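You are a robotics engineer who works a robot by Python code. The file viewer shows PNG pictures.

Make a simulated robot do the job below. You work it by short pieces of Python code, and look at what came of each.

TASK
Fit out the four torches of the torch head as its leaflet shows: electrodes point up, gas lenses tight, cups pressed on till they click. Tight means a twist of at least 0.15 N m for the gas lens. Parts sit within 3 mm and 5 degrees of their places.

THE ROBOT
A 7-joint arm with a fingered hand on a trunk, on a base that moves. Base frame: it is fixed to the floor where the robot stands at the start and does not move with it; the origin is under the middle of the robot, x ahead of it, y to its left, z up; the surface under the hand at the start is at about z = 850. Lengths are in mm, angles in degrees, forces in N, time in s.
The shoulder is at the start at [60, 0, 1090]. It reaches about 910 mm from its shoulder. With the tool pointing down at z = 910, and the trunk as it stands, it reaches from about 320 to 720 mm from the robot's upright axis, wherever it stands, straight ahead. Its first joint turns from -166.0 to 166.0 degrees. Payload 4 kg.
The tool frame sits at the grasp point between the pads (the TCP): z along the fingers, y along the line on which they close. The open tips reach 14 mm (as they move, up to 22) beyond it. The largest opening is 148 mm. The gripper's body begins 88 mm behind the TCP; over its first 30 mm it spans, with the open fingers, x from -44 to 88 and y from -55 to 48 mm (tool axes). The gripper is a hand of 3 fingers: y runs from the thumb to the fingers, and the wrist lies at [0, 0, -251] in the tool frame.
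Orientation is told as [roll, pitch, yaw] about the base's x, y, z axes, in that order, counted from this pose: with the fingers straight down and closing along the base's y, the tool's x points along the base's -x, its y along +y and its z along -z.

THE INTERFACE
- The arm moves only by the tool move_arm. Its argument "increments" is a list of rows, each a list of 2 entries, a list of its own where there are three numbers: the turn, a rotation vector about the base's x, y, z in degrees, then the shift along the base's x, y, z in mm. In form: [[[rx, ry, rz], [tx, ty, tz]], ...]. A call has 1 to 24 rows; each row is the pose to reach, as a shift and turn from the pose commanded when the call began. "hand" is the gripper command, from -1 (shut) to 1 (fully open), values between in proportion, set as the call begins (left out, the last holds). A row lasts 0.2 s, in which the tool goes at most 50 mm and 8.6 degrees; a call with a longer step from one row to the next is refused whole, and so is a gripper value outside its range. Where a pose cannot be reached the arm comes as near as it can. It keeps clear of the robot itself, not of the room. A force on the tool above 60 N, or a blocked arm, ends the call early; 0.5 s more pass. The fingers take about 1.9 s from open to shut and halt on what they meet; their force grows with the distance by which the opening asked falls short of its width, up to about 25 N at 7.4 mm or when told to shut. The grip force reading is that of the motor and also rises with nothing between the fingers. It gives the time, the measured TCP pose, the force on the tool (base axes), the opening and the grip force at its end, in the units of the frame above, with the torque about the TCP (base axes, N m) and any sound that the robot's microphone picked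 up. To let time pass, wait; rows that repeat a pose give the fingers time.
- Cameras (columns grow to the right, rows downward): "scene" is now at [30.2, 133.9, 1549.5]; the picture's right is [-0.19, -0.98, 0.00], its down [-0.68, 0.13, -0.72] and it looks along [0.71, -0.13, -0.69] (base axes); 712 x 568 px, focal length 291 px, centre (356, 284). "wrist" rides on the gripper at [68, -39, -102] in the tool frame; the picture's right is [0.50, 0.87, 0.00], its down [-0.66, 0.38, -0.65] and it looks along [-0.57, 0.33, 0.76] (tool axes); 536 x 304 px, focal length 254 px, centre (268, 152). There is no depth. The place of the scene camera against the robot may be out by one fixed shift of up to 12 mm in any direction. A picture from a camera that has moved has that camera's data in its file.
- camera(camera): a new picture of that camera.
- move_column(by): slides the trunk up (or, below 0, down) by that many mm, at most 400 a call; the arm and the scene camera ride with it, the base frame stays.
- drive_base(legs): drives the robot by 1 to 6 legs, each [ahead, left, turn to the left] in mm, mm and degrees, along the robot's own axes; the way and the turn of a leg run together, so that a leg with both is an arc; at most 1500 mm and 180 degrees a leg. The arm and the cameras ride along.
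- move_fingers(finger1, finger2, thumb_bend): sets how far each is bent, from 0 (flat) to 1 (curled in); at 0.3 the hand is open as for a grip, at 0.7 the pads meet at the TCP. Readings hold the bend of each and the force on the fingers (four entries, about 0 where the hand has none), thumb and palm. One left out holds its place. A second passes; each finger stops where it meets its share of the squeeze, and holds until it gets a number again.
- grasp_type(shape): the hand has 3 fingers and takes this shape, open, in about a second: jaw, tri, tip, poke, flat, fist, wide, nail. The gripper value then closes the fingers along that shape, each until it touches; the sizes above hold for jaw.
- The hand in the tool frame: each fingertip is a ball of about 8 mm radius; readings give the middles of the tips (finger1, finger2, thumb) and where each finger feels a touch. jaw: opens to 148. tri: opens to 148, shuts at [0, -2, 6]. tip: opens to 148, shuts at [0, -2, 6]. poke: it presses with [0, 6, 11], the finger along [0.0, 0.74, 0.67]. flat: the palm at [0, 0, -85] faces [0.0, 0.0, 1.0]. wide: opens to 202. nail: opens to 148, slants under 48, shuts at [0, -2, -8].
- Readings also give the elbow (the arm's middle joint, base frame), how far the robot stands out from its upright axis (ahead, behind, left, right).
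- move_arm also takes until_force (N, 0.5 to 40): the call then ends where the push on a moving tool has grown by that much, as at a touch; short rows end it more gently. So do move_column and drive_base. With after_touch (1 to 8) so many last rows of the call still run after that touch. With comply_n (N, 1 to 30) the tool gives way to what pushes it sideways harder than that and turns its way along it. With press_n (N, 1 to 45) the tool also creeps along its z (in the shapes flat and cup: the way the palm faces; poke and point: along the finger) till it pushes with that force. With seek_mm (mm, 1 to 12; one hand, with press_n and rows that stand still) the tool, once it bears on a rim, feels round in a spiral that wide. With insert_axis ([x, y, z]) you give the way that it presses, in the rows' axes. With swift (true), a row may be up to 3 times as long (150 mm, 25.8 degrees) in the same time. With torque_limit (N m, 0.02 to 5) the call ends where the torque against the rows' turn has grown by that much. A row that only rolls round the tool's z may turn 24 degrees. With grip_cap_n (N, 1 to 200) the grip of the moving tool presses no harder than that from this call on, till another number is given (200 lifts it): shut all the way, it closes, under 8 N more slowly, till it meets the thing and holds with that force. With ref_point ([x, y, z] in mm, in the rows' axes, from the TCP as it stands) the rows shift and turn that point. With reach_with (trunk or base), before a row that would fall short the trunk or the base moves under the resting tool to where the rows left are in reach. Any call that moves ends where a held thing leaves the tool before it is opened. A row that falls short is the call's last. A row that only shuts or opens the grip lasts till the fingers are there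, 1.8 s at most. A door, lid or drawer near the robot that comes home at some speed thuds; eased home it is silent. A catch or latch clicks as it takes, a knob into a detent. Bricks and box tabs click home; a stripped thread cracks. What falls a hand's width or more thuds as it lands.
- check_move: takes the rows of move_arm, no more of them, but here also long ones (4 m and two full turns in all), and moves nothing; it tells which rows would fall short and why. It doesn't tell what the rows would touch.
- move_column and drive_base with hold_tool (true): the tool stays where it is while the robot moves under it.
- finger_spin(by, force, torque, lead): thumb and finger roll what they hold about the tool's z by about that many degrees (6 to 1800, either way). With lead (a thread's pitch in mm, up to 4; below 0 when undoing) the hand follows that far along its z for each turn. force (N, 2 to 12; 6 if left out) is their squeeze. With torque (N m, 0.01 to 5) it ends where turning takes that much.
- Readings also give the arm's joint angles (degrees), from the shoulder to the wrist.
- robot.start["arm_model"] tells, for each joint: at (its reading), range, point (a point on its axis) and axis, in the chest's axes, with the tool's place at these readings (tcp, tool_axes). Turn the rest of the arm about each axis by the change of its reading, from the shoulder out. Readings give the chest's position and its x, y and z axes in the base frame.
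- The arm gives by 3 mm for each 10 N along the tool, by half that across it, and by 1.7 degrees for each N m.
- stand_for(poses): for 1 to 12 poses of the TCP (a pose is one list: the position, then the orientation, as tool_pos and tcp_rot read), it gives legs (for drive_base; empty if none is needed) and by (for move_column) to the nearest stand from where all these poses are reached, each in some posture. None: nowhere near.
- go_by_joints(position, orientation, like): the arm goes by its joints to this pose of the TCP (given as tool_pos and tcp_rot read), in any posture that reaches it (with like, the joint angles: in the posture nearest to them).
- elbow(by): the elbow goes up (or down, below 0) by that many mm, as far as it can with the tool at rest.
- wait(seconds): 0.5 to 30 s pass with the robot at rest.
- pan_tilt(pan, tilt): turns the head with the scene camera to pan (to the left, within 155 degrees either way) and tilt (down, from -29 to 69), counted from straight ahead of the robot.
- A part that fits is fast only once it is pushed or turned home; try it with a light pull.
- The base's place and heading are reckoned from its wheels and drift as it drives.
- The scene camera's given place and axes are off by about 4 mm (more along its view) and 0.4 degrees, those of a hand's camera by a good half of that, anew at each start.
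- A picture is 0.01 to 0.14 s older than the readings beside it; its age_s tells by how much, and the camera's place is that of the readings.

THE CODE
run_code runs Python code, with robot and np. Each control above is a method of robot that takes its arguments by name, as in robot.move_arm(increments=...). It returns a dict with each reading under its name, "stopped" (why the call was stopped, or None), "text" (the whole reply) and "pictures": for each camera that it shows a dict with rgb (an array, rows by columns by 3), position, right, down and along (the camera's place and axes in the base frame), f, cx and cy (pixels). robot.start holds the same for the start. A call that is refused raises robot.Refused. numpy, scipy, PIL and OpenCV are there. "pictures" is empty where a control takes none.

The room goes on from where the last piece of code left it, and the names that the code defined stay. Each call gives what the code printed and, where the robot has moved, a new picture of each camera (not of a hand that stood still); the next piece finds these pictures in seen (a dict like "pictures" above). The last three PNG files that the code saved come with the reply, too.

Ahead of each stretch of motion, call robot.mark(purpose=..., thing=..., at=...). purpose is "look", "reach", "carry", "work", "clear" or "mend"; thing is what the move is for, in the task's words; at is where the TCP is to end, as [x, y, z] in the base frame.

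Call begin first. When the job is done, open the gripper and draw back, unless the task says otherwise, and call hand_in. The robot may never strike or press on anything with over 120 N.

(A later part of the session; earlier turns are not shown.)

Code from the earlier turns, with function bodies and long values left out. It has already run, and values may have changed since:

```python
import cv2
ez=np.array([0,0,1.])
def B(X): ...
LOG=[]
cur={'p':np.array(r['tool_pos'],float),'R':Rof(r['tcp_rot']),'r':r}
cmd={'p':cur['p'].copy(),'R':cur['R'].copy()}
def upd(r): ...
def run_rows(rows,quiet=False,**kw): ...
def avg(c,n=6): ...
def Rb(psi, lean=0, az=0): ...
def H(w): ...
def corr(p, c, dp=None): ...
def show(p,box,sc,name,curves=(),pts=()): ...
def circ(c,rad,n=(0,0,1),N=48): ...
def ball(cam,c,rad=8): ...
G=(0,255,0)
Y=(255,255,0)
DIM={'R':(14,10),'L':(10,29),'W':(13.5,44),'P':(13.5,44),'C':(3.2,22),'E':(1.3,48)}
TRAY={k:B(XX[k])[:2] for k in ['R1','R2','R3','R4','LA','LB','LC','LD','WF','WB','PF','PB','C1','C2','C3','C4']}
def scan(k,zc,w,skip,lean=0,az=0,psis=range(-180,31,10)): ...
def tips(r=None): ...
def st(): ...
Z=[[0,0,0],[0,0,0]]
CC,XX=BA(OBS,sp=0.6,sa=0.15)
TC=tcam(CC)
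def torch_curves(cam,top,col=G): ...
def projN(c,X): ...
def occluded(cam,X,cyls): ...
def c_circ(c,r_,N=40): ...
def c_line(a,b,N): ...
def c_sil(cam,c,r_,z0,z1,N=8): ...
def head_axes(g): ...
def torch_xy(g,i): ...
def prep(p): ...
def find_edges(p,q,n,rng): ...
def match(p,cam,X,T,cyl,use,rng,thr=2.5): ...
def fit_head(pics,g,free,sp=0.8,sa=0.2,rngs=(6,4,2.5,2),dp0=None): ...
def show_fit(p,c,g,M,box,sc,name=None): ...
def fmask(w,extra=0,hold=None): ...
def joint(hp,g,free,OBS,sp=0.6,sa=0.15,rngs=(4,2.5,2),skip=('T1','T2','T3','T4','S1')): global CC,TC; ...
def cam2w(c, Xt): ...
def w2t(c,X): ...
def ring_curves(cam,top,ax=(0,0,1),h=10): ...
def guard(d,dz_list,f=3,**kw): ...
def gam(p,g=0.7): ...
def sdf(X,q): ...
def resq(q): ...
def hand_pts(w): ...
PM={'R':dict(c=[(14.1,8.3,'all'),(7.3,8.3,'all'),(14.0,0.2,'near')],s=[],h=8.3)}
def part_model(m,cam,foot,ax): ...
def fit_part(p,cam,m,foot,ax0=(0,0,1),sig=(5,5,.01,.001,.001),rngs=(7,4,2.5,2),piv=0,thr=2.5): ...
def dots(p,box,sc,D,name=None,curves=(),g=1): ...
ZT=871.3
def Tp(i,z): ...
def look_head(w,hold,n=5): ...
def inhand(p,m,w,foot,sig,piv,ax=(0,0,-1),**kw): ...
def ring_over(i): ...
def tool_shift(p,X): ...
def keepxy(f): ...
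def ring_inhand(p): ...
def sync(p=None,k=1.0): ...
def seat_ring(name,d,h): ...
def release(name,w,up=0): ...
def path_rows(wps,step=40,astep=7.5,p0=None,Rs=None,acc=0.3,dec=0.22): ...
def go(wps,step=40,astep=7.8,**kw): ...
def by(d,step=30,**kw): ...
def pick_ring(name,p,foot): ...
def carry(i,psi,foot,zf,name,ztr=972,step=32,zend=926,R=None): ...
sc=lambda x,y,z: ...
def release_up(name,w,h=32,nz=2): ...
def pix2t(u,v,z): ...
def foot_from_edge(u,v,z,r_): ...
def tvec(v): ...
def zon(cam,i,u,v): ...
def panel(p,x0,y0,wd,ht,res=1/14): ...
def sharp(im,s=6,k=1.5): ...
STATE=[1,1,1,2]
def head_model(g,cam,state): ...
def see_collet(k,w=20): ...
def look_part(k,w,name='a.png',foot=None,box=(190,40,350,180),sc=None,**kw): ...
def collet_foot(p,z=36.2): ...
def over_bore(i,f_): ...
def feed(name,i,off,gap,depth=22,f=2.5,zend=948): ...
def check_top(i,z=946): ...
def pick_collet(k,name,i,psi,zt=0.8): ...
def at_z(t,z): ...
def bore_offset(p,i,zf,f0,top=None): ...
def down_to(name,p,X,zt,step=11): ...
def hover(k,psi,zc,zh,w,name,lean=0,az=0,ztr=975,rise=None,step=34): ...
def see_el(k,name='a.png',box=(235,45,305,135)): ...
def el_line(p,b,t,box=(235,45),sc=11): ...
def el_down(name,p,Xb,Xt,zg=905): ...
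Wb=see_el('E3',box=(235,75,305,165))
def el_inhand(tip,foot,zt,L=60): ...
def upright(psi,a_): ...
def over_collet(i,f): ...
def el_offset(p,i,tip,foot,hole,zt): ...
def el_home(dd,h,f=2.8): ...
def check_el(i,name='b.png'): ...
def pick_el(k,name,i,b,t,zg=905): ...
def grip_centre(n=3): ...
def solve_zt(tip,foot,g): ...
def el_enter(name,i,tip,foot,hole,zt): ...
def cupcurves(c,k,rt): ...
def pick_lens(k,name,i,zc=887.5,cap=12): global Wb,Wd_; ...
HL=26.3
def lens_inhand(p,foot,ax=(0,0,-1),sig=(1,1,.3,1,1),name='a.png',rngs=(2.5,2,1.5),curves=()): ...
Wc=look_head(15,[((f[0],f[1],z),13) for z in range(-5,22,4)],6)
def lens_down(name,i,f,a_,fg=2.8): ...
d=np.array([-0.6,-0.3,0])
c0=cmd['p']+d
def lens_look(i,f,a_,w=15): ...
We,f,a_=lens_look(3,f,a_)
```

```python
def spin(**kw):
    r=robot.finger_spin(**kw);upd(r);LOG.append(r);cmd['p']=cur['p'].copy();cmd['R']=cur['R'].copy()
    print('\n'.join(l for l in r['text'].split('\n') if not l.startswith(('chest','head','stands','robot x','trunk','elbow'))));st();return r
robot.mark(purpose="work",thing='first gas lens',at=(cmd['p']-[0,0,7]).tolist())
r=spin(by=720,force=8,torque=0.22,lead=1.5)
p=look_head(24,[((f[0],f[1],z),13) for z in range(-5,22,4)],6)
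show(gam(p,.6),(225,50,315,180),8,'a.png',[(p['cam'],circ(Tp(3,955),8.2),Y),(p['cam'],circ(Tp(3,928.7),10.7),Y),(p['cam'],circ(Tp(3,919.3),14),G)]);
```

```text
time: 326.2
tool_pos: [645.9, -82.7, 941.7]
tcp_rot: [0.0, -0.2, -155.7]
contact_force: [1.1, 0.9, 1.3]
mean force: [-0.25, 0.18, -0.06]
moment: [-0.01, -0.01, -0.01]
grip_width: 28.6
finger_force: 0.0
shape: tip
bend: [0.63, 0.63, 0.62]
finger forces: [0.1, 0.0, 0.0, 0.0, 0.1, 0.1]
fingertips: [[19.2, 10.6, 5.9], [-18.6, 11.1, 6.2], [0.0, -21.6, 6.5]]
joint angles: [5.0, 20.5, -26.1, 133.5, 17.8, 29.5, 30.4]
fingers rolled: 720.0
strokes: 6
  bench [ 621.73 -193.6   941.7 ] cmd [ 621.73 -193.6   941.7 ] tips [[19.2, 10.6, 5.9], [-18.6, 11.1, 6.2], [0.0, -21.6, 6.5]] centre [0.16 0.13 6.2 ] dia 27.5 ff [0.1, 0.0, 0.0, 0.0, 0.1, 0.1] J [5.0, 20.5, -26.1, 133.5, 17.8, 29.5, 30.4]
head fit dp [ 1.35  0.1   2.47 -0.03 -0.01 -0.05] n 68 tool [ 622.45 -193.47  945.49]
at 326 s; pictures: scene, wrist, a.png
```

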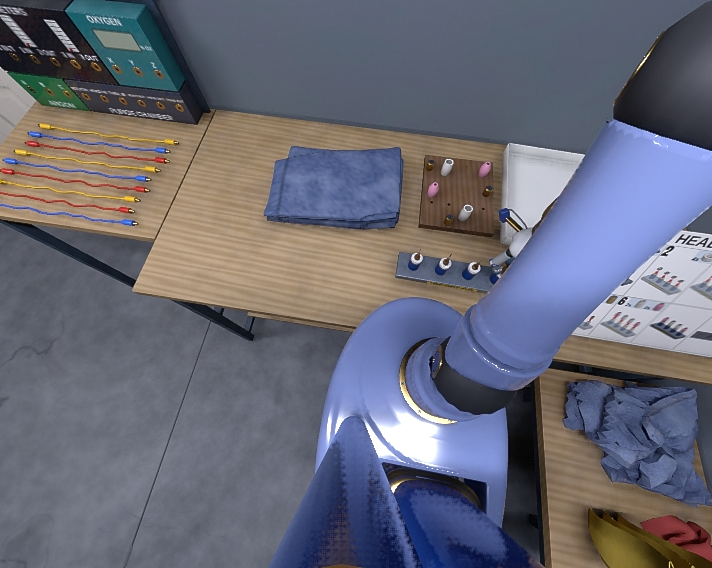

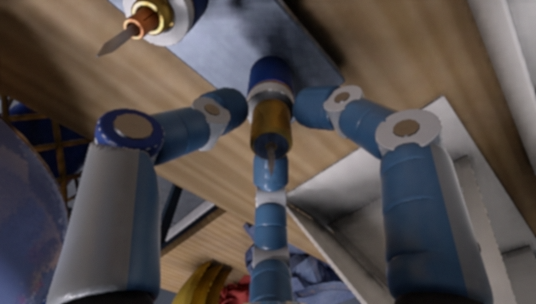

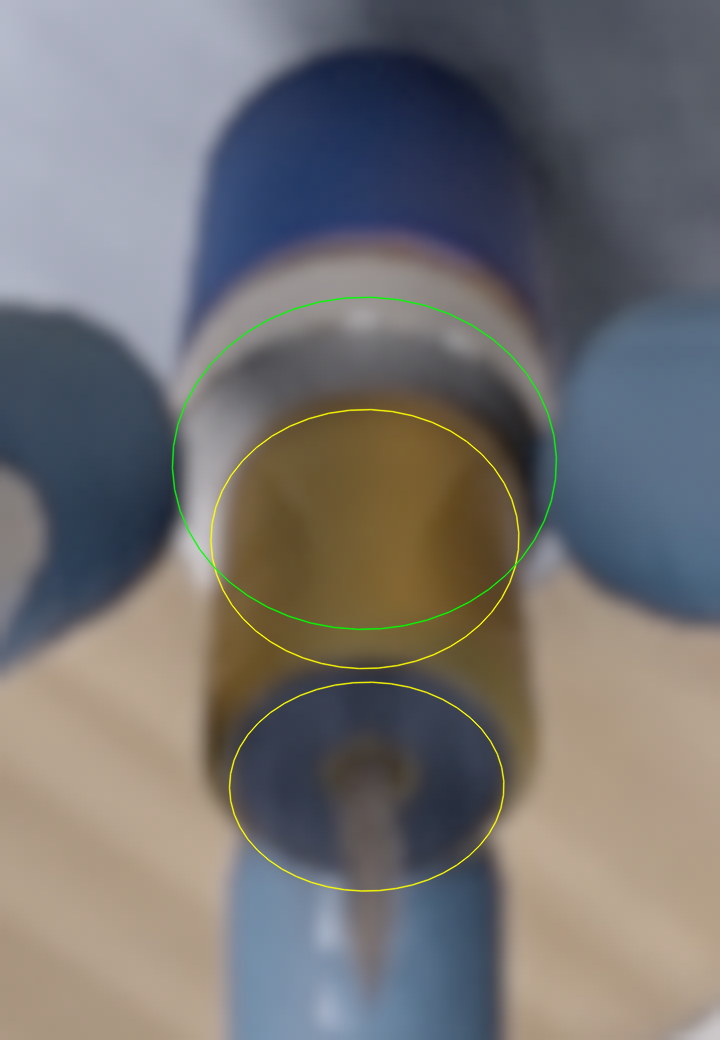

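```python
p_prev=p
r=spin(by=1800,force=8,torque=0.22,lead=1.0)
p=look_head(24,[((f[0],f[1],z),13) for z in range(-5,22,4)],6)
show(gam(p,.6),(225,50,315,180),8,'a.png',[(p['cam'],circ(Tp(3,955),8.2),Y),(p['cam'],circ(Tp(3,928.7),10.7),Y),(p['cam'],circ(Tp(3,919.3),14),G)]);
```

```text
time: 402.2
tool_pos: [644.9, -84.8, 936.3]
tcp_rot: [0.5, -0.7, 78.3]
contact_force: [0.1, 0.6, -0.3]
mean force: [-0.09, -0.8, 0.37]
moment: [0.0, 0.0, -0.01]
grip_width: 25.8
finger_force: 0.0
shape: tip
bend: [0.63, 0.63, 0.63]
finger forces: [0.1, 0.1, 0.0, 0.1, 0.0, 0.1]
fingertips: [[18.3, 10.3, 5.9], [-17.7, 11.3, 6.6], [-0.1, -20.6, 6.2]]
joint angles: [-17.2, 30.4, -53.3, 132.9, 43.7, 36.8, 132.1]
fingers rolled: 806.0
strokes: 9
stopped: the twist at the wrist rose to the torque asked for
  bench [ 620.38 -195.5   936.3 ] cmd [ 620.38 -195.5   936.3 ] tips [[18.3, 10.3, 5.9], [-17.7, 11.3, 6.6], [-0.1, -20.6, 6.2]] centre [0.01 0.26 6.23] dia 25.7 ff [0.1, 0.1, 0.0, 0.1, 0.0, 0.1] J [-17.2, 30.4, -53.3, 132.9, 43.7, 36.8, 132.1]
head fit dp [-1.13  0.87  0.23  0.12  0.25 -0.02] n 167 tool [ 622.28 -195.2   938.47]
at 402 s; pictures: scene, wrist, a.png
```

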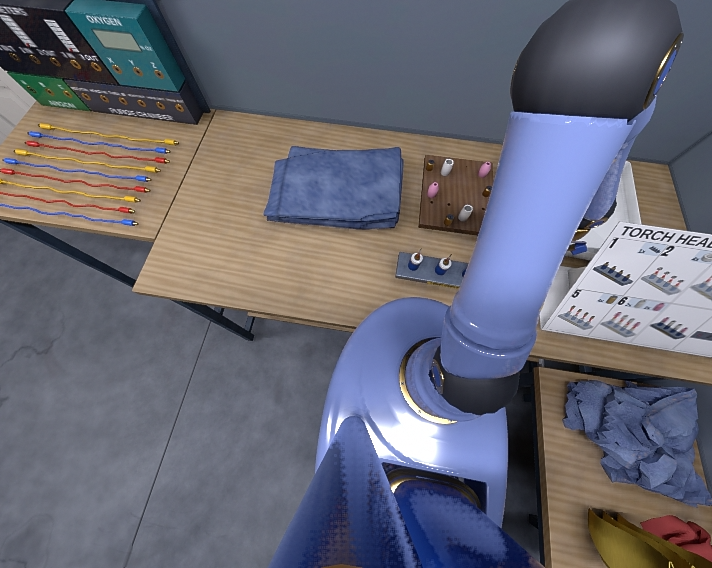

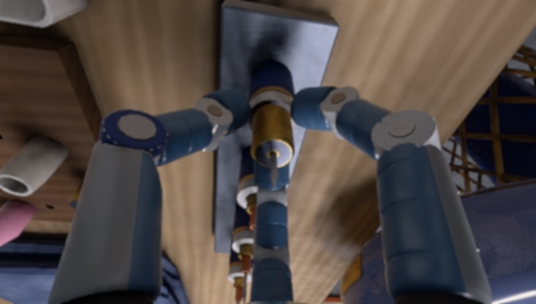

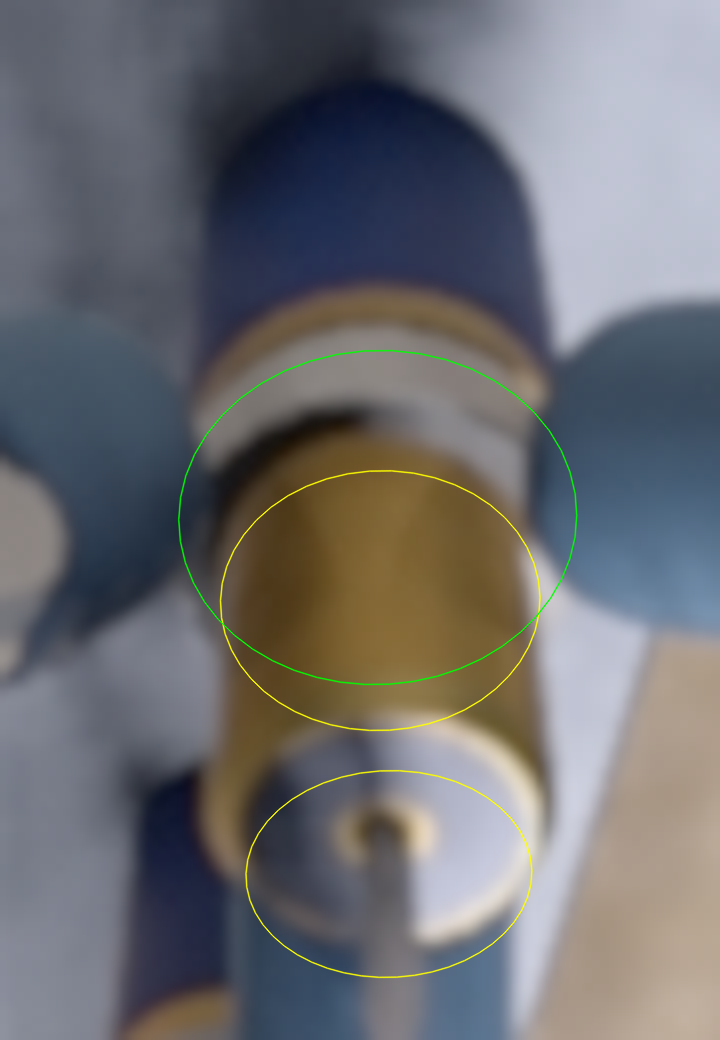

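```python
d=Tp(3,940)-cam2w(p['cam'],[0,-0.2,6]);d[2]=8
R=Rb(-195)
robot.mark(purpose="work",thing='first gas lens',at=(cmd['p']+d).tolist())
r=go([(cmd['p']+d*0.8,Rb(-275)),(cmd['p']+d,R)],step=20,astep=8.4,hand=H(28));st()
p=look_head(26,[((0,0,z),13) for z in range(-8,22,4)],6)
print('axis in tool',w2t(p['cam'],Tp(3,940)))
show(gam(p,.6),(225,50,315,180),8,'a.png',[(p['cam'],circ(Tp(3,950.8),8.2),Y),(p['cam'],circ(Tp(3,924.5),10.7),Y),(p['cam'],circ(Tp(3,922.5),14),G)]);
```

```text
t 405.8 pos [645.6, -82.9, 946.1] rot [0.1, 0.0, 174.9] F [-0.6, -0.3, -0.3] M [0.02, 0.0, 0.03] w 27.9 gf 0.0 stop None
    joints allow a turn about the tool's z of: [160.0, -310.0]
  bench [ 621.4  -193.75  946.1 ] cmd [ 619.38 -194.2   944.3 ] tips [[19.3, 11.1, 6.2], [-19.2, 10.8, 5.8], [-0.6, -22.4, 6.1]] centre [ 0.14 -0.18  6.03] dia 28.5 ff [0.0, 0.0, 0.1, 0.0, 0.0, 0.0] J [-0.5, 20.8, -32.2, 133.6, 21.9, 30.4, 56.0]
head fit dp [ 0.21 -0.76  1.24  0.07 -0.09 -0.28] n 158 tool [ 621.89 -193.59  947.55]
axis in tool [-0.4   0.4   7.55]
at 406 s; pictures: scene, wrist, a.png
```

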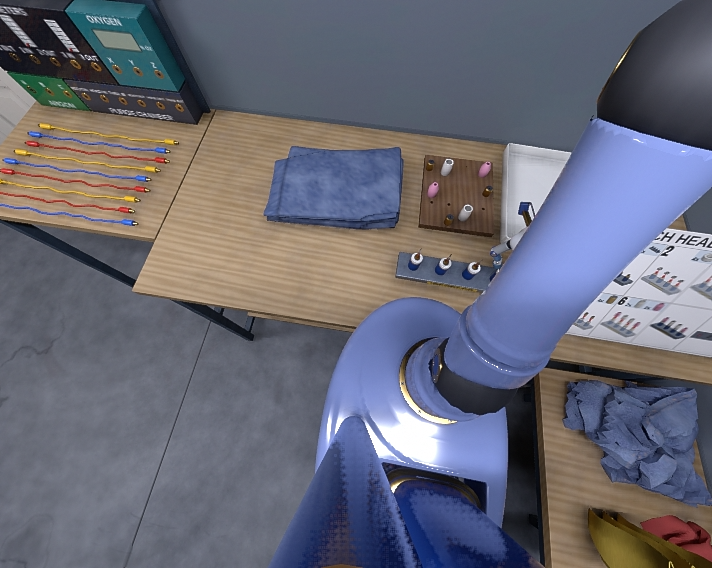

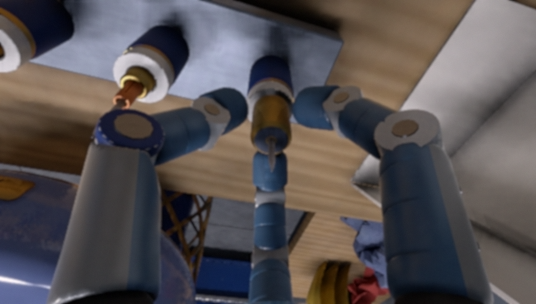

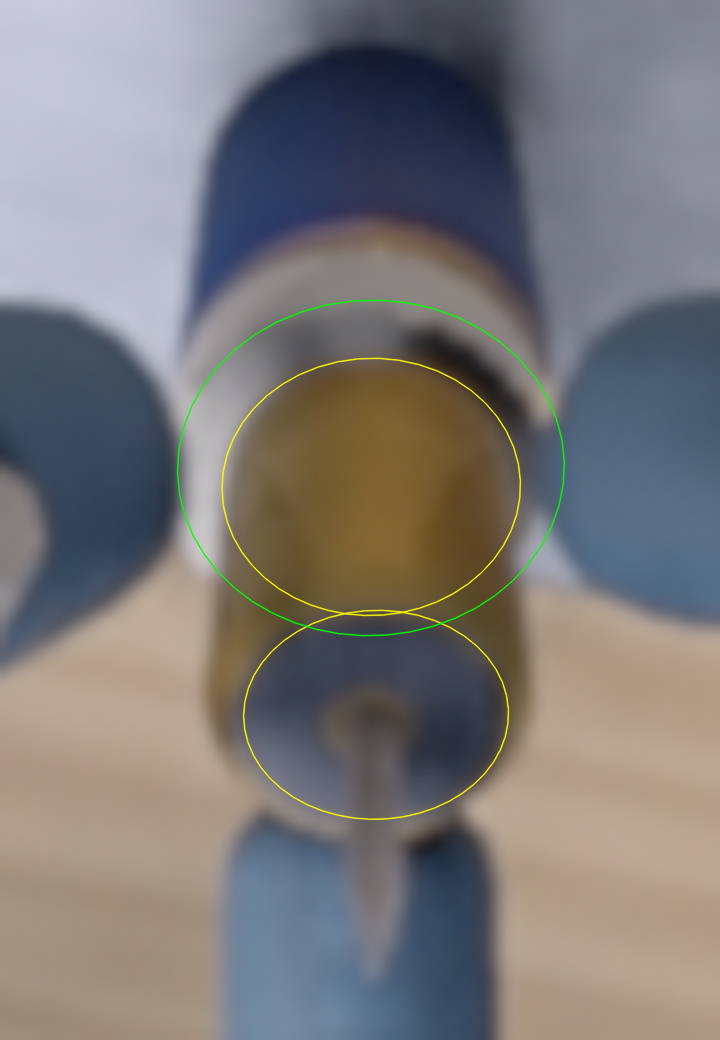

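```python
cmd['p']=0.5*(cur['p']+cam2w(p['cam'],[0,0,0]));cmd['R']=cur['R'].copy()
r=run_rows([Z]*3,hand=-1,grip_cap_n=20);st()
c0=cmd['p'].copy()
r=run_rows([[[0,0,-2.0*(k+1)],[0,0,0]] for k in range(24)],torque_limit=0.2);cmd['p']=c0;st()
p2=avg('wrist',4);show(gam(p2,.6),(225,50,315,180),8,'a.png');
```

```text
t 408.0 pos [646.1, -82.5, 943.9] rot [0.1, 0.0, 174.9] F [1.2, 0.1, 0.4] M [0.04, 0.0, -0.02] w 16.6 gf 20.3 stop None
    mean force: [0.39, 0.27, 0.27]
    touch: [[7.9, 5.0, 4.6], [-9.4, 4.9, 6.0], [-0.7, -9.6, 4.7]]
    joints allow a turn about the tool's z of: [160.0, -310.0]
  bench [ 621.96 -193.44  943.9 ] cmd [ 621.64 -193.67  946.83] tips [[13.5, 6.5, 4.8], [-12.6, 8.1, 6.0], [0.3, -13.9, 5.2]] centre [0.05 0.73 5.33] dia 13.3 ff [16.0, 17.9, 0.0, 0.1, 16.7, 0.1] J [-0.4, 20.9, -32.1, 133.6, 22.0, 30.3, 55.8]
t 410.8 pos [646.0, -82.8, 943.7] rot [-0.1, -0.1, 162.3] F [1.1, 0.0, -0.4] M [0.0, 0.0, 0.2] w 16.9 gf 20.3 stop stopped in row 8: the torque grew by the amount asked; the commanded pose is now the measured one
    touch: [[9.2, 3.9, 4.0], [-10.3, 5.6, 5.2], [0.1, -8.8, 5.1]]
    joints allow a turn about the tool's z of: [140.0, -320.0]
    stopped in row 8: the torque grew by the amount asked; the commanded pose is now the measured one
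  bench [ 621.81 -193.72  943.7 ] cmd [ 621.64 -193.67  946.83] tips [[13.4, 6.4, 5.1], [-11.9, 9.3, 4.7], [0.3, -13.9, 5.2]] centre [-0.07  0.71  5.  ] dia 13.2 ff [20.8, 20.4, 0.0, 0.0, 17.2, 0.1] J [-2.8, 21.7, -35.0, 133.5, 24.6, 30.9, 66.1]
at 411 s; pictures: scene, wrist, a.png
```

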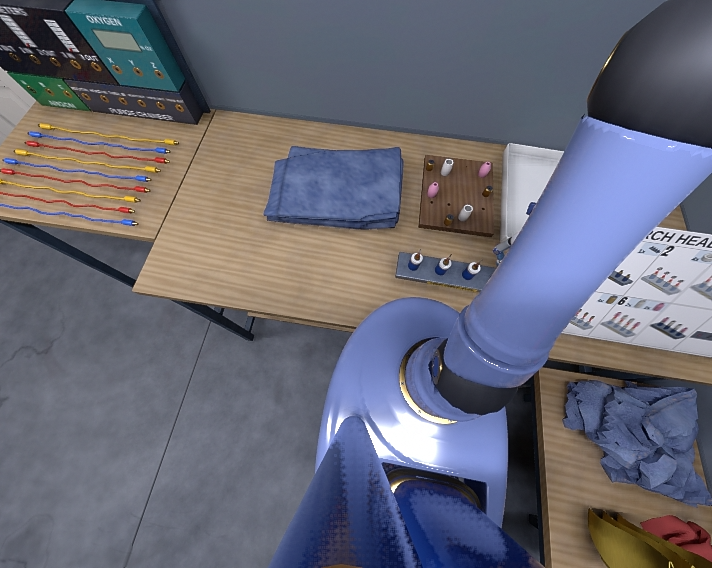

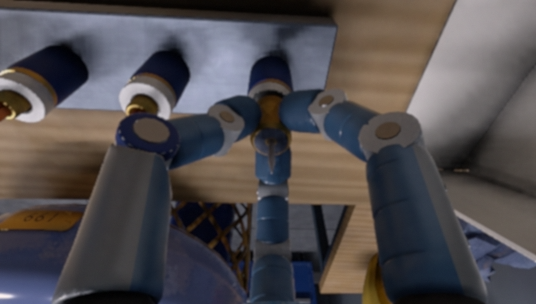

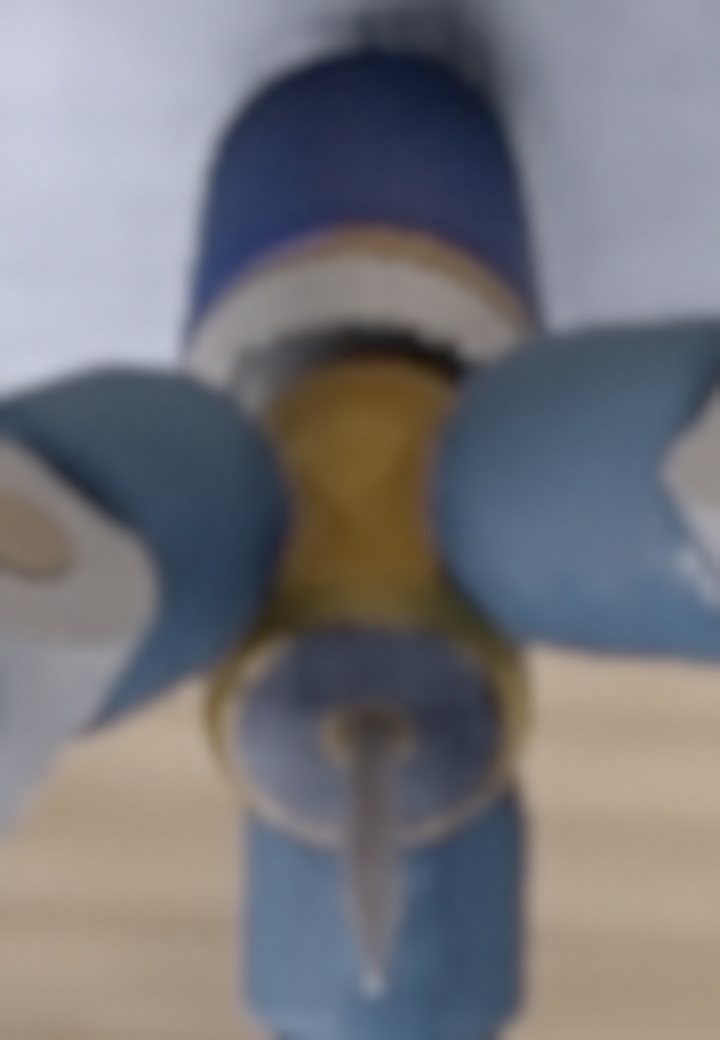

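```python
cmd['p'][2]=944.5
release_up('first gas lens',31,h=50,nz=2);STATE[3]=4
hover('LC',-200,889.5,934,31,'second gas lens',rise=0,ztr=998,step=32)
Wa,fa=look_part('LC',31,box=(215,45,325,155))
```

```text
t 416.8 pos [912.4, -10.0, 933.3] rot [-0.3, -0.1, 169.8] F [0.6, -0.1, -0.2] M [0.0, 0.01, 0.01] w 32.7 gf 0.0 stop None
    joints allow a turn about the tool's z of: [100.0, -300.0]
  bench [ 896.8  -168.28  933.3 ] cmd [ 895.57 -166.84  934.  ] tips [[20.6, 12.2, 5.5], [-20.5, 12.2, 5.8], [-0.2, -24.5, 5.0]] centre [ 0.05 -0.4   5.43] dia 32.2 ff [0.0, 0.0, 0.0, 0.0, 0.0, 0.0] J [-2.6, 54.6, -27.6, 72.5, 26.3, 59.1, 81.7]
LC foot [ 895.66 -167.1   871.3 ] top [ 895.66 -167.1   897.6 ] map [ 895.38 -166.77] top in tool [-1.29  0.79 37.12] tool by camera [ 897.13 -166.91  934.72]
at 417 s; pictures: scene, wrist, a.png
```

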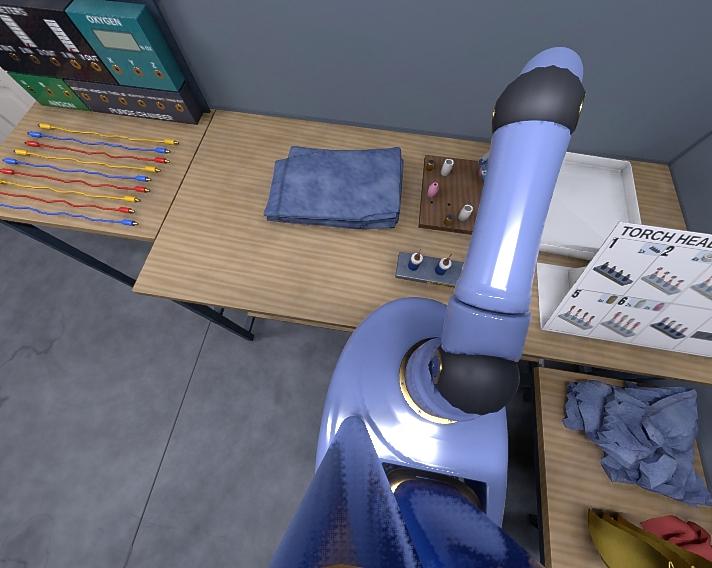

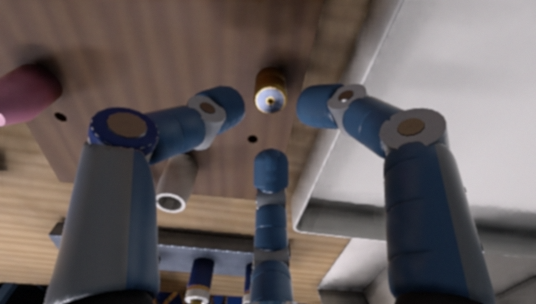

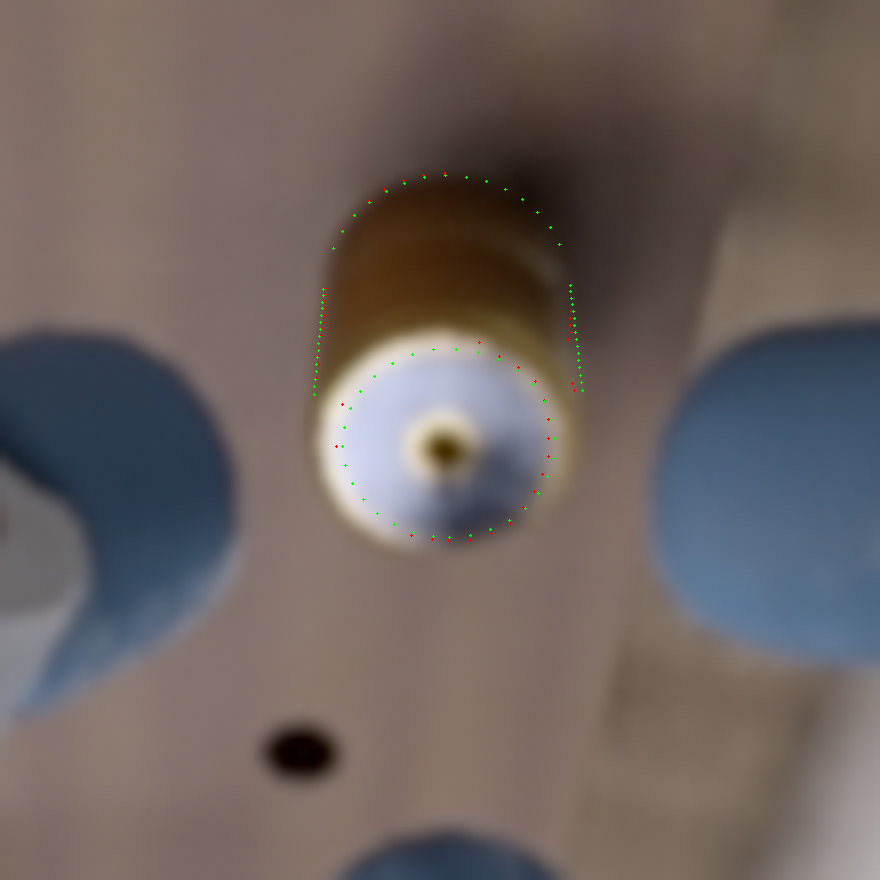

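```python
def pick_lens(k,name,zc=888.6,cap=12):
    global Wb
    X=Wa['top'];zcam=cam2w(Wa['cam'],[0,0,0])[2];zest=(zcam+cur['p'][2]+cmd['p'][2])/3
    d=tool_shift(Wa,X);h=zest-(zc+5.5)
    robot.mark(purpose="reach",thing=name,at=(cmd['p']+d-[0,0,h]).tolist())
    go([(cmd['p']+d-[0,0,8],cmd['R']),(cmd['p']+d-[0,0,h],cmd['R'])],step=14);st()
    r=run_rows([Z]*3,hand=-1,grip_cap_n=cap);st();assert r['finger_force']>4 and r['grip_width']>12
    Wb=avg('wrist',4);zr=(cur['p'][2]+cam2w(corr(Wb,CC),[0,0,0])[2]+cmd['p'][2])/3;TRAY.pop(k)
    g=grip_centre(1);ax=cmd['R'].T@ez;print('foot z in tool by readings',zr-ZT,'touch centre',g)
    f0=np.array([g[0],g[1],5.3])-ax*(zr-ZT-5.3)
    return lens_inhand(Wb,f0,ax,sig=(1,1,.5,.3,.3),rngs=(3,2,1.5))[:2]
f,a_=pick_lens('LC','second gas lens')
```

```text
t 418.6 pos [909.1, -9.2, 895.1] rot [-0.1, -0.1, 169.8] F [0.4, 0.0, 0.3] M [0.01, -0.01, -0.02] w 32.7 gf 0.1 stop None
    joints allow a turn about the tool's z of: [110.0, -300.0]
  bench [ 893.69 -166.92  895.1 ] cmd [ 894.27 -167.21  894.09] tips [[20.6, 12.2, 5.5], [-20.5, 12.2, 5.8], [-0.2, -24.5, 5.0]] centre [ 0.05 -0.4   5.43] dia 32.2 ff [0.0, 0.0, 0.1, 0.1, 0.0, 0.1] J [-2.0, 57.9, -26.3, 73.5, 27.5, 54.9, 80.8]
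t 420.1 pos [909.1, -9.4, 894.9] rot [-0.1, -0.1, 169.8] F [0.1, 0.6, 0.8] M [0.02, -0.01, 0.01] w 16.2 gf 12.1 stop None
    mean force: [0.06, 0.09, 0.29]
    touch: [[8.8, 6.5, 6.7], [-8.2, 4.4, 5.5], [-0.9, -9.9, 6.7]]
    joints allow a turn about the tool's z of: [110.0, -300.0]
  bench [ 893.66 -167.12  894.9 ] cmd [ 894.27 -167.21  894.09] tips [[14.0, 8.7, 6.3], [-12.2, 7.4, 6.5], [-0.7, -15.1, 6.3]] centre [1.29 0.11 6.37] dia 14.7 ff [10.5, 10.8, 0.0, 0.0, 10.4, 0.0] J [-2.0, 57.9, -26.3, 73.5, 27.5, 54.9, 80.8]
foot z in tool by readings 23.538645246117653 touch centre [-0.1   0.33  6.3 ]
foot [-0.67  0.46 23.65] top [-0.73  0.51 -2.65] grip [-0.71  0.49  5.3 ] tilt [-0.14  0.1 ]
at 420 s; pictures: scene, wrist, a.png
```

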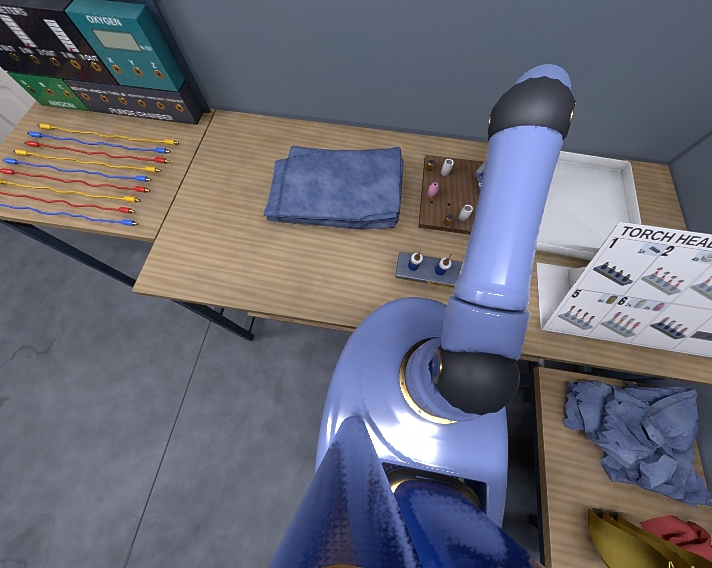

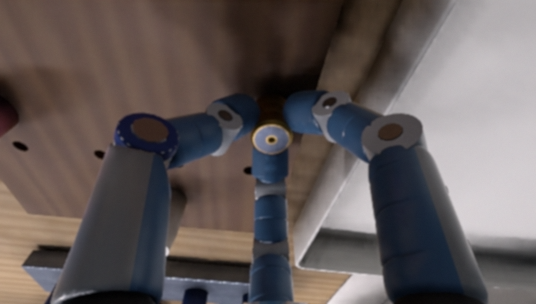

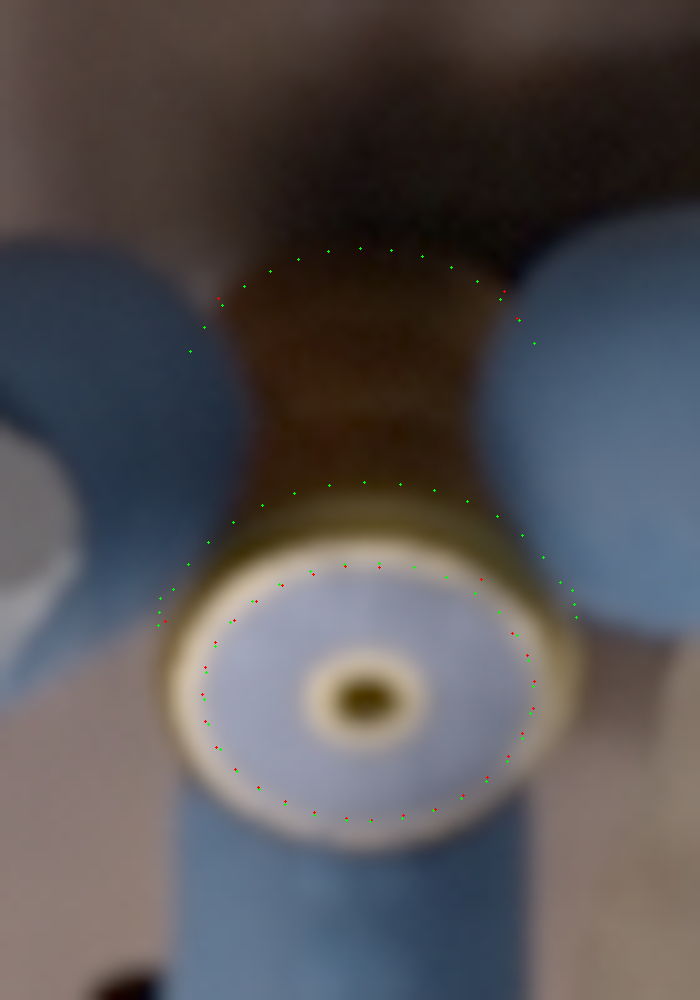

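```python
def lens_over(i,name,f,psi=-170):
    global Wc
    carry(i,psi,f,978,name,ztr=1010,zend=950,step=28)
    Wc=look_head(15,[((f[0],f[1],z),13) for z in range(-3,25,4)],6)
    f2,a2,D=lens_inhand(Wc,f,curves=[(Wc['cam'],circ(Tp(i,946),3.65),Y),(Wc['cam'],[Tp(i,946),Tp(i,972)],Y)])
    print('tip in tool',w2t(Wc['cam'],Tp(i,972)),'by readings',w2t(corr(Wc,CC),Tp(i,972)))
    dots(Wc,(0,0,536,190),2,[Wc['D']],'b.png');return f2,a2
f,a_=lens_over(2,'second gas lens',f,-175)
```

```text
t 424.0 pos [634.4, -12.2, 1003.8] rot [0.2, -0.1, -165.5] F [0.1, -0.7, -1.0] M [-0.01, 0.04, -0.01] w 16.1 gf 8.7 stop None
    touch: [[9.0, 5.3, 5.8], [-8.9, 4.2, 6.1], [-1.5, -10.5, 6.4]]
    joints allow a turn about the tool's z of: [170.0, -240.0]
  bench [ 622.64 -122.18 1003.8 ] cmd [ 622.83 -121.54 1001.65] tips [[14.0, 8.7, 6.3], [-12.2, 7.4, 6.5], [0.4, -15.7, 6.8]] centre [ 1.31 -0.22  6.53] dia 15.0 ff [7.2, 8.9, 0.0, 0.0, 7.7, 0.0] J [-14.5, 6.6, -32.1, 136.3, 5.3, 38.3, 63.9]
head fit dp [-0.21  0.37  0.1   0.15  0.1   0.07] n 126 tool [ 622.24 -122.21 1003.92]
foot [-0.83  0.05 23.68] top [-0.59  0.06 -2.62] grip [-0.66  0.06  5.3 ] tilt [0.51 0.03]
tip in tool [ 0.12 -0.22 31.92] by readings [-0.02 -0.72 31.82]
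at 424 s; pictures: scene, wrist, a.png, b.png
```

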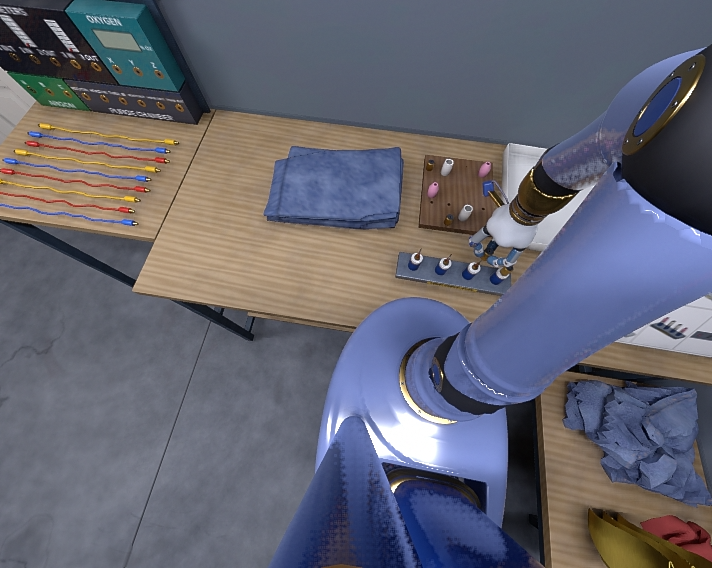

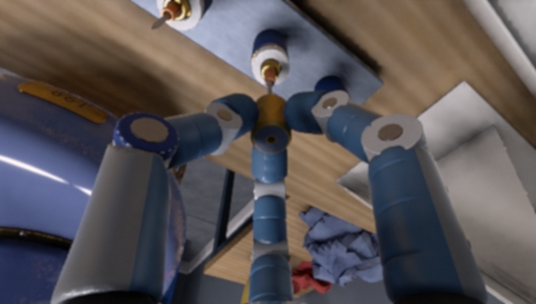

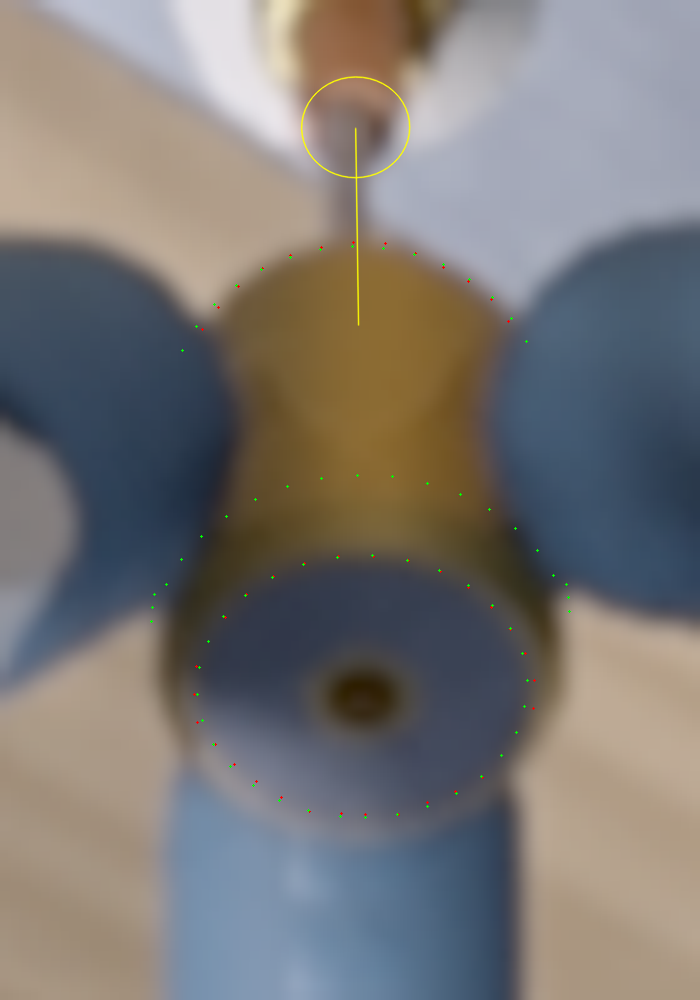

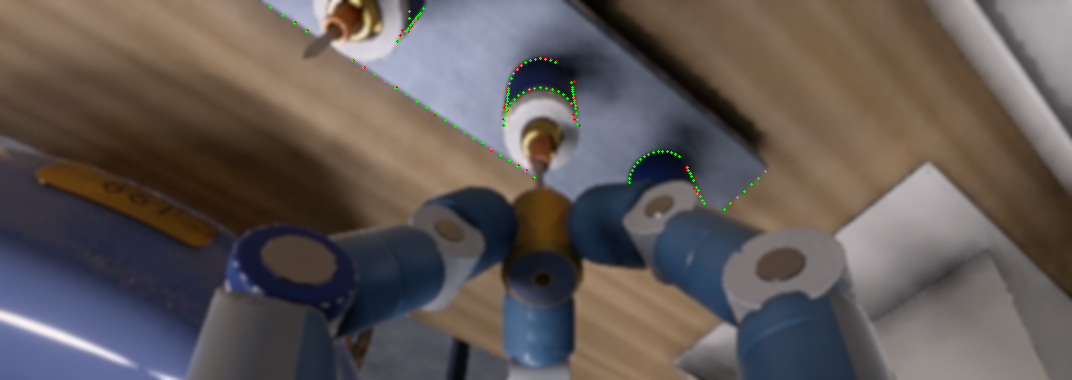

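```python
We,f,a_=lens_down('second gas lens',2,f,a_)
```

```text
shift [0.69 0.28 0.  ] foot z 980.2421431168682
t 428.7 pos [633.1, -11.3, 948.7] rot [0.2, -0.1, -165.5] F [-2.8, -1.4, -1.2] M [0.0, 0.03, 0.01] w 15.3 gf 10.6 stop stopped in row 21: the force on the tool changed by as much as was asked; the commanded pose now lies on the row's line, as far along as the tool got
    touch: [[8.5, 5.5, 5.9], [-9.4, 5.3, 6.3], [-0.6, -10.2, 5.5]]
    joints allow a turn about the tool's z of: [170.0, -300.0]
    stopped in row 21: the force on the tool changed by as much as was asked; the commanded pose now lies on the row's line, as far along as the tool got
  bench [ 621.52 -121.06  948.7 ] cmd [ 623.52 -121.26  948.7 ] tips [[12.9, 8.1, 6.1], [-12.2, 7.4, 6.5], [-0.2, -14.7, 5.8]] centre [0.57 0.02 6.13] dia 13.5 ff [8.7, 11.8, 0.0, 0.1, 8.6, 0.0] J [-9.7, 16.0, -27.8, 138.6, 15.4, 28.1, 54.6]
head fit dp [-0.9   0.36  1.95 -0.04 -0.06  0.06] n 88 tool [ 623.12 -121.63  952.26]
foot [-0.49  0.53 23.61] top [-0.95  0.31 -2.69] grip [-0.81  0.38  5.3 ] tilt [-1.   -0.49]
foot at [ 622.64 -122.3   928.66] top at [ 622.2  -121.99  954.96] axis [ 622.21 -122.06    0.  ]
at 429 s; pictures: scene, wrist, a.png
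```

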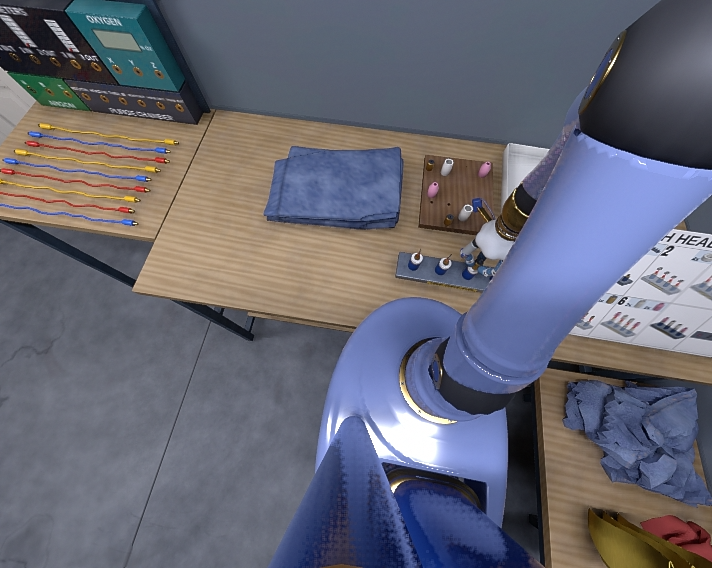

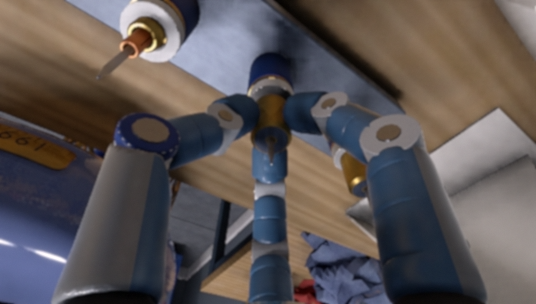

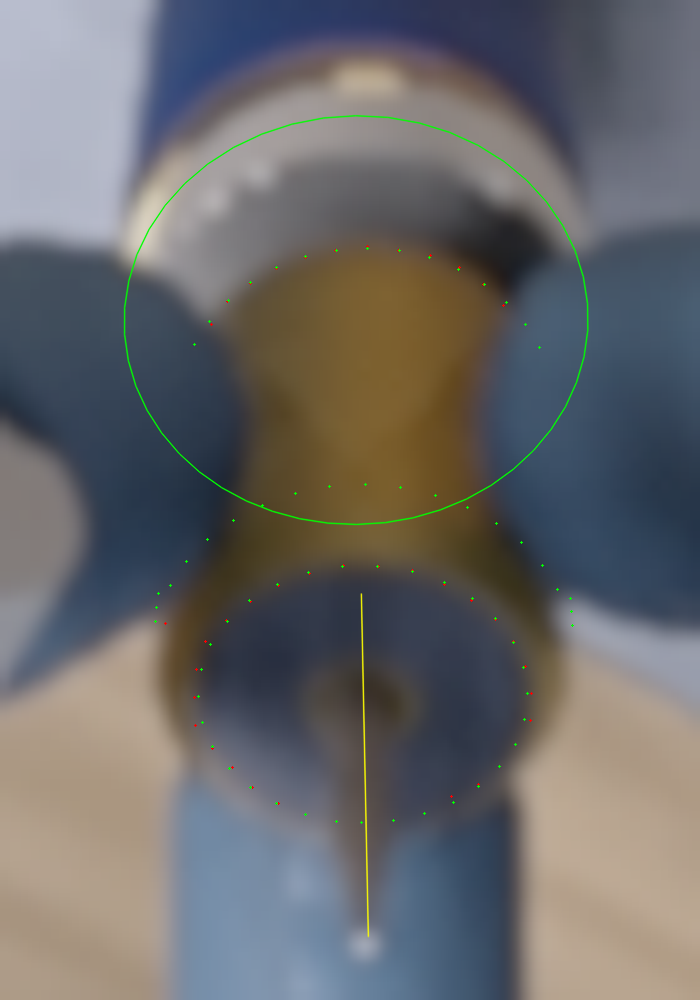

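```python
def screw(i,name,lead=1.0,by_=1800):
    robot.mark(purpose="work",thing=name,at=(cmd['p']-[0,0,4.5]).tolist())
    r=spin(by=by_,force=8,torque=0.22,lead=lead)
    STATE[i]=4;p=look_head(24,[((0,0,z),13) for z in range(-8,22,4)],6)
    print('ring top in tool',w2t(p['cam'],Tp(i,924.3)),'psi',(cur['R']@[0,1,0]))
    show(gam(p,.6),(225,50,315,180),8,'a.png',[(p['cam'],circ(Tp(i,950.8),8.2),Y),(p['cam'],circ(Tp(i,924.5),10.7),Y)]);return p
p=screw(2,'second gas lens')
```

```text
time: 488.5
tool_pos: [633.4, -11.6, 945.9]
tcp_rot: [0.2, -0.4, 43.6]
contact_force: [-0.3, 0.2, -0.5]
mean force: [-0.3, -0.21, 0.56]
moment: [0.01, 0.01, 0.03]
grip_width: 21.6
finger_force: 0.0
shape: tip
bend: [0.64, 0.64, 0.64]
finger forces: [0.0, 0.0, 0.1, 0.0, 0.0, 0.0]
fingertips: [[16.7, 10.6, 5.4], [-16.5, 9.8, 5.5], [-0.7, -19.3, 5.7]]
joint angles: [-41.6, 31.2, -66.1, 139.0, 50.3, 38.7, 172.1]
fingers rolled: 1050.0
strokes: 7
  bench [ 621.76 -121.41  945.9 ] cmd [ 621.76 -121.41  945.9 ] tips [[16.7, 10.6, 5.4], [-16.5, 9.8, 5.5], [-0.7, -19.3, 5.7]] centre [0.34 0.11 5.53] dia 22.9 ff [0.0, 0.0, 0.1, 0.0, 0.0, 0.0] J [-41.6, 31.2, -66.1, 139.0, 50.3, 38.7, 172.1]
head fit dp [-0.43  0.48  1.49 -0.05  0.06  0.01] n 157 tool [ 621.79 -121.45  947.81]
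ring top in tool [ 0.15 -0.83 23.51] psi [-0.69  0.72  0.  ]
at 489 s; pictures: scene, wrist, a.png
```

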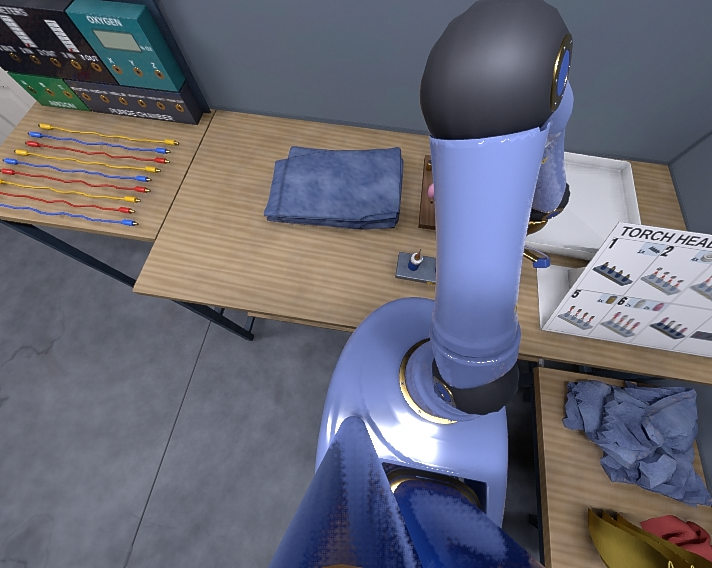

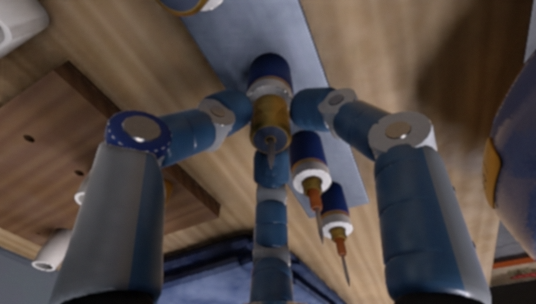

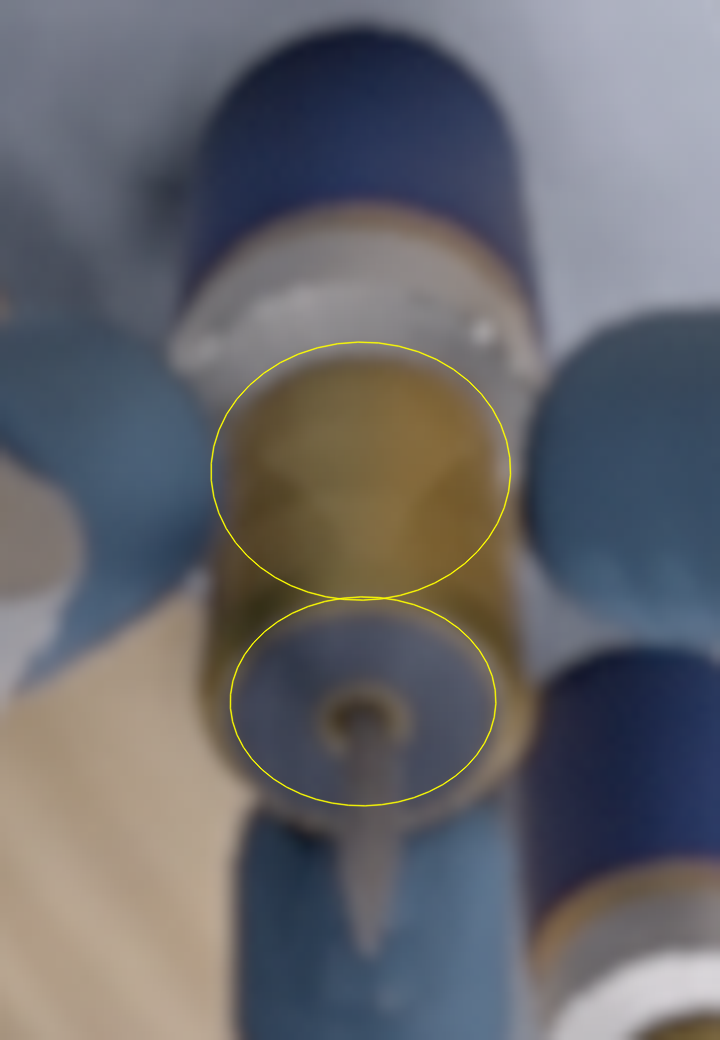

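```python
print(LOG[-1]['stopped']);print(LOG[-1]['text'])
def roll_rows(ang,mx=20,acc=.4,dec=.35):
    N=2
    while True:
        k=np.arange(N);v=np.minimum(np.minimum(acc*(k+1),dec*(N-k-0.3)),1)
        if v.sum()*mx>=abs(ang): break
        N+=1
    zax=-(cmd['R']@[0,0,1]);return [[(zax*a).tolist(),[0,0,0]] for a in np.cumsum(v)/v.sum()*ang]
robot.mark(purpose="work",thing='second gas lens',at=cmd['p'].tolist())
r=run_rows(roll_rows(160),hand=H(28));st()
```

```text
None
time: 488.5
tool_pos: [633.4, -11.6, 945.9]
tcp_rot: [0.2, -0.4, 43.6]
contact_force: [-0.3, 0.2, -0.5]
mean force: [-0.3, -0.21, 0.56]
moment: [0.01, 0.01, 0.03]
grip_width: 21.6
finger_force: 0.0
shape: tip
bend: [0.64, 0.64, 0.64]
finger forces: [0.0, 0.0, 0.1, 0.0, 0.0, 0.0]
fingertips: [[16.7, 10.6, 5.4], [-16.5, 9.8, 5.5], [-0.7, -19.3, 5.7]]
joint angles: [-41.6, 31.2, -66.1, 139.0, 50.3, 38.7, 172.1]
elbow: [479.7, 144.1, 1436.2]
trunk travel left (down, up): [-589.0, 1.0]
robot x, y, heading: [280.1, 11.8, 10.1]
stands out: [397.0, 323.0, 339.0, 275.0]
chest position: [278.7, 9.6, 1154.7]
chest axes: [[0.9849, 0.1734, 0.0], [-0.1734, 0.9849, -0.0001], [0.0, 0.0001, 1.0]]
head pan, tilt: [10.0, 68.7]
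fingers rolled: 1050.0
strokes: 7
t 491.6 pos [633.7, -12.3, 946.3] rot [-0.1, 0.2, -156.5] F [0.2, -0.3, 0.6] M [0.01, 0.0, 0.01] w 26.5 gf 0.1 stop None
    joints allow a turn about the tool's z of: [180.0, -300.0]
  bench [ 621.94 -122.15  946.3 ] cmd [ 621.76 -121.41  945.9 ] tips [[18.5, 10.6, 5.9], [-19.6, 11.3, 6.9], [0.7, -22.3, 5.9]] centre [-0.76 -0.25  6.23] dia 28.2 ff [0.0, 0.1, 0.0, 0.0, 0.0, 0.1] J [-11.4, 16.9, -30.1, 139.1, 18.8, 27.2, 42.1]
at 492 s; pictures: scene, wrist
```

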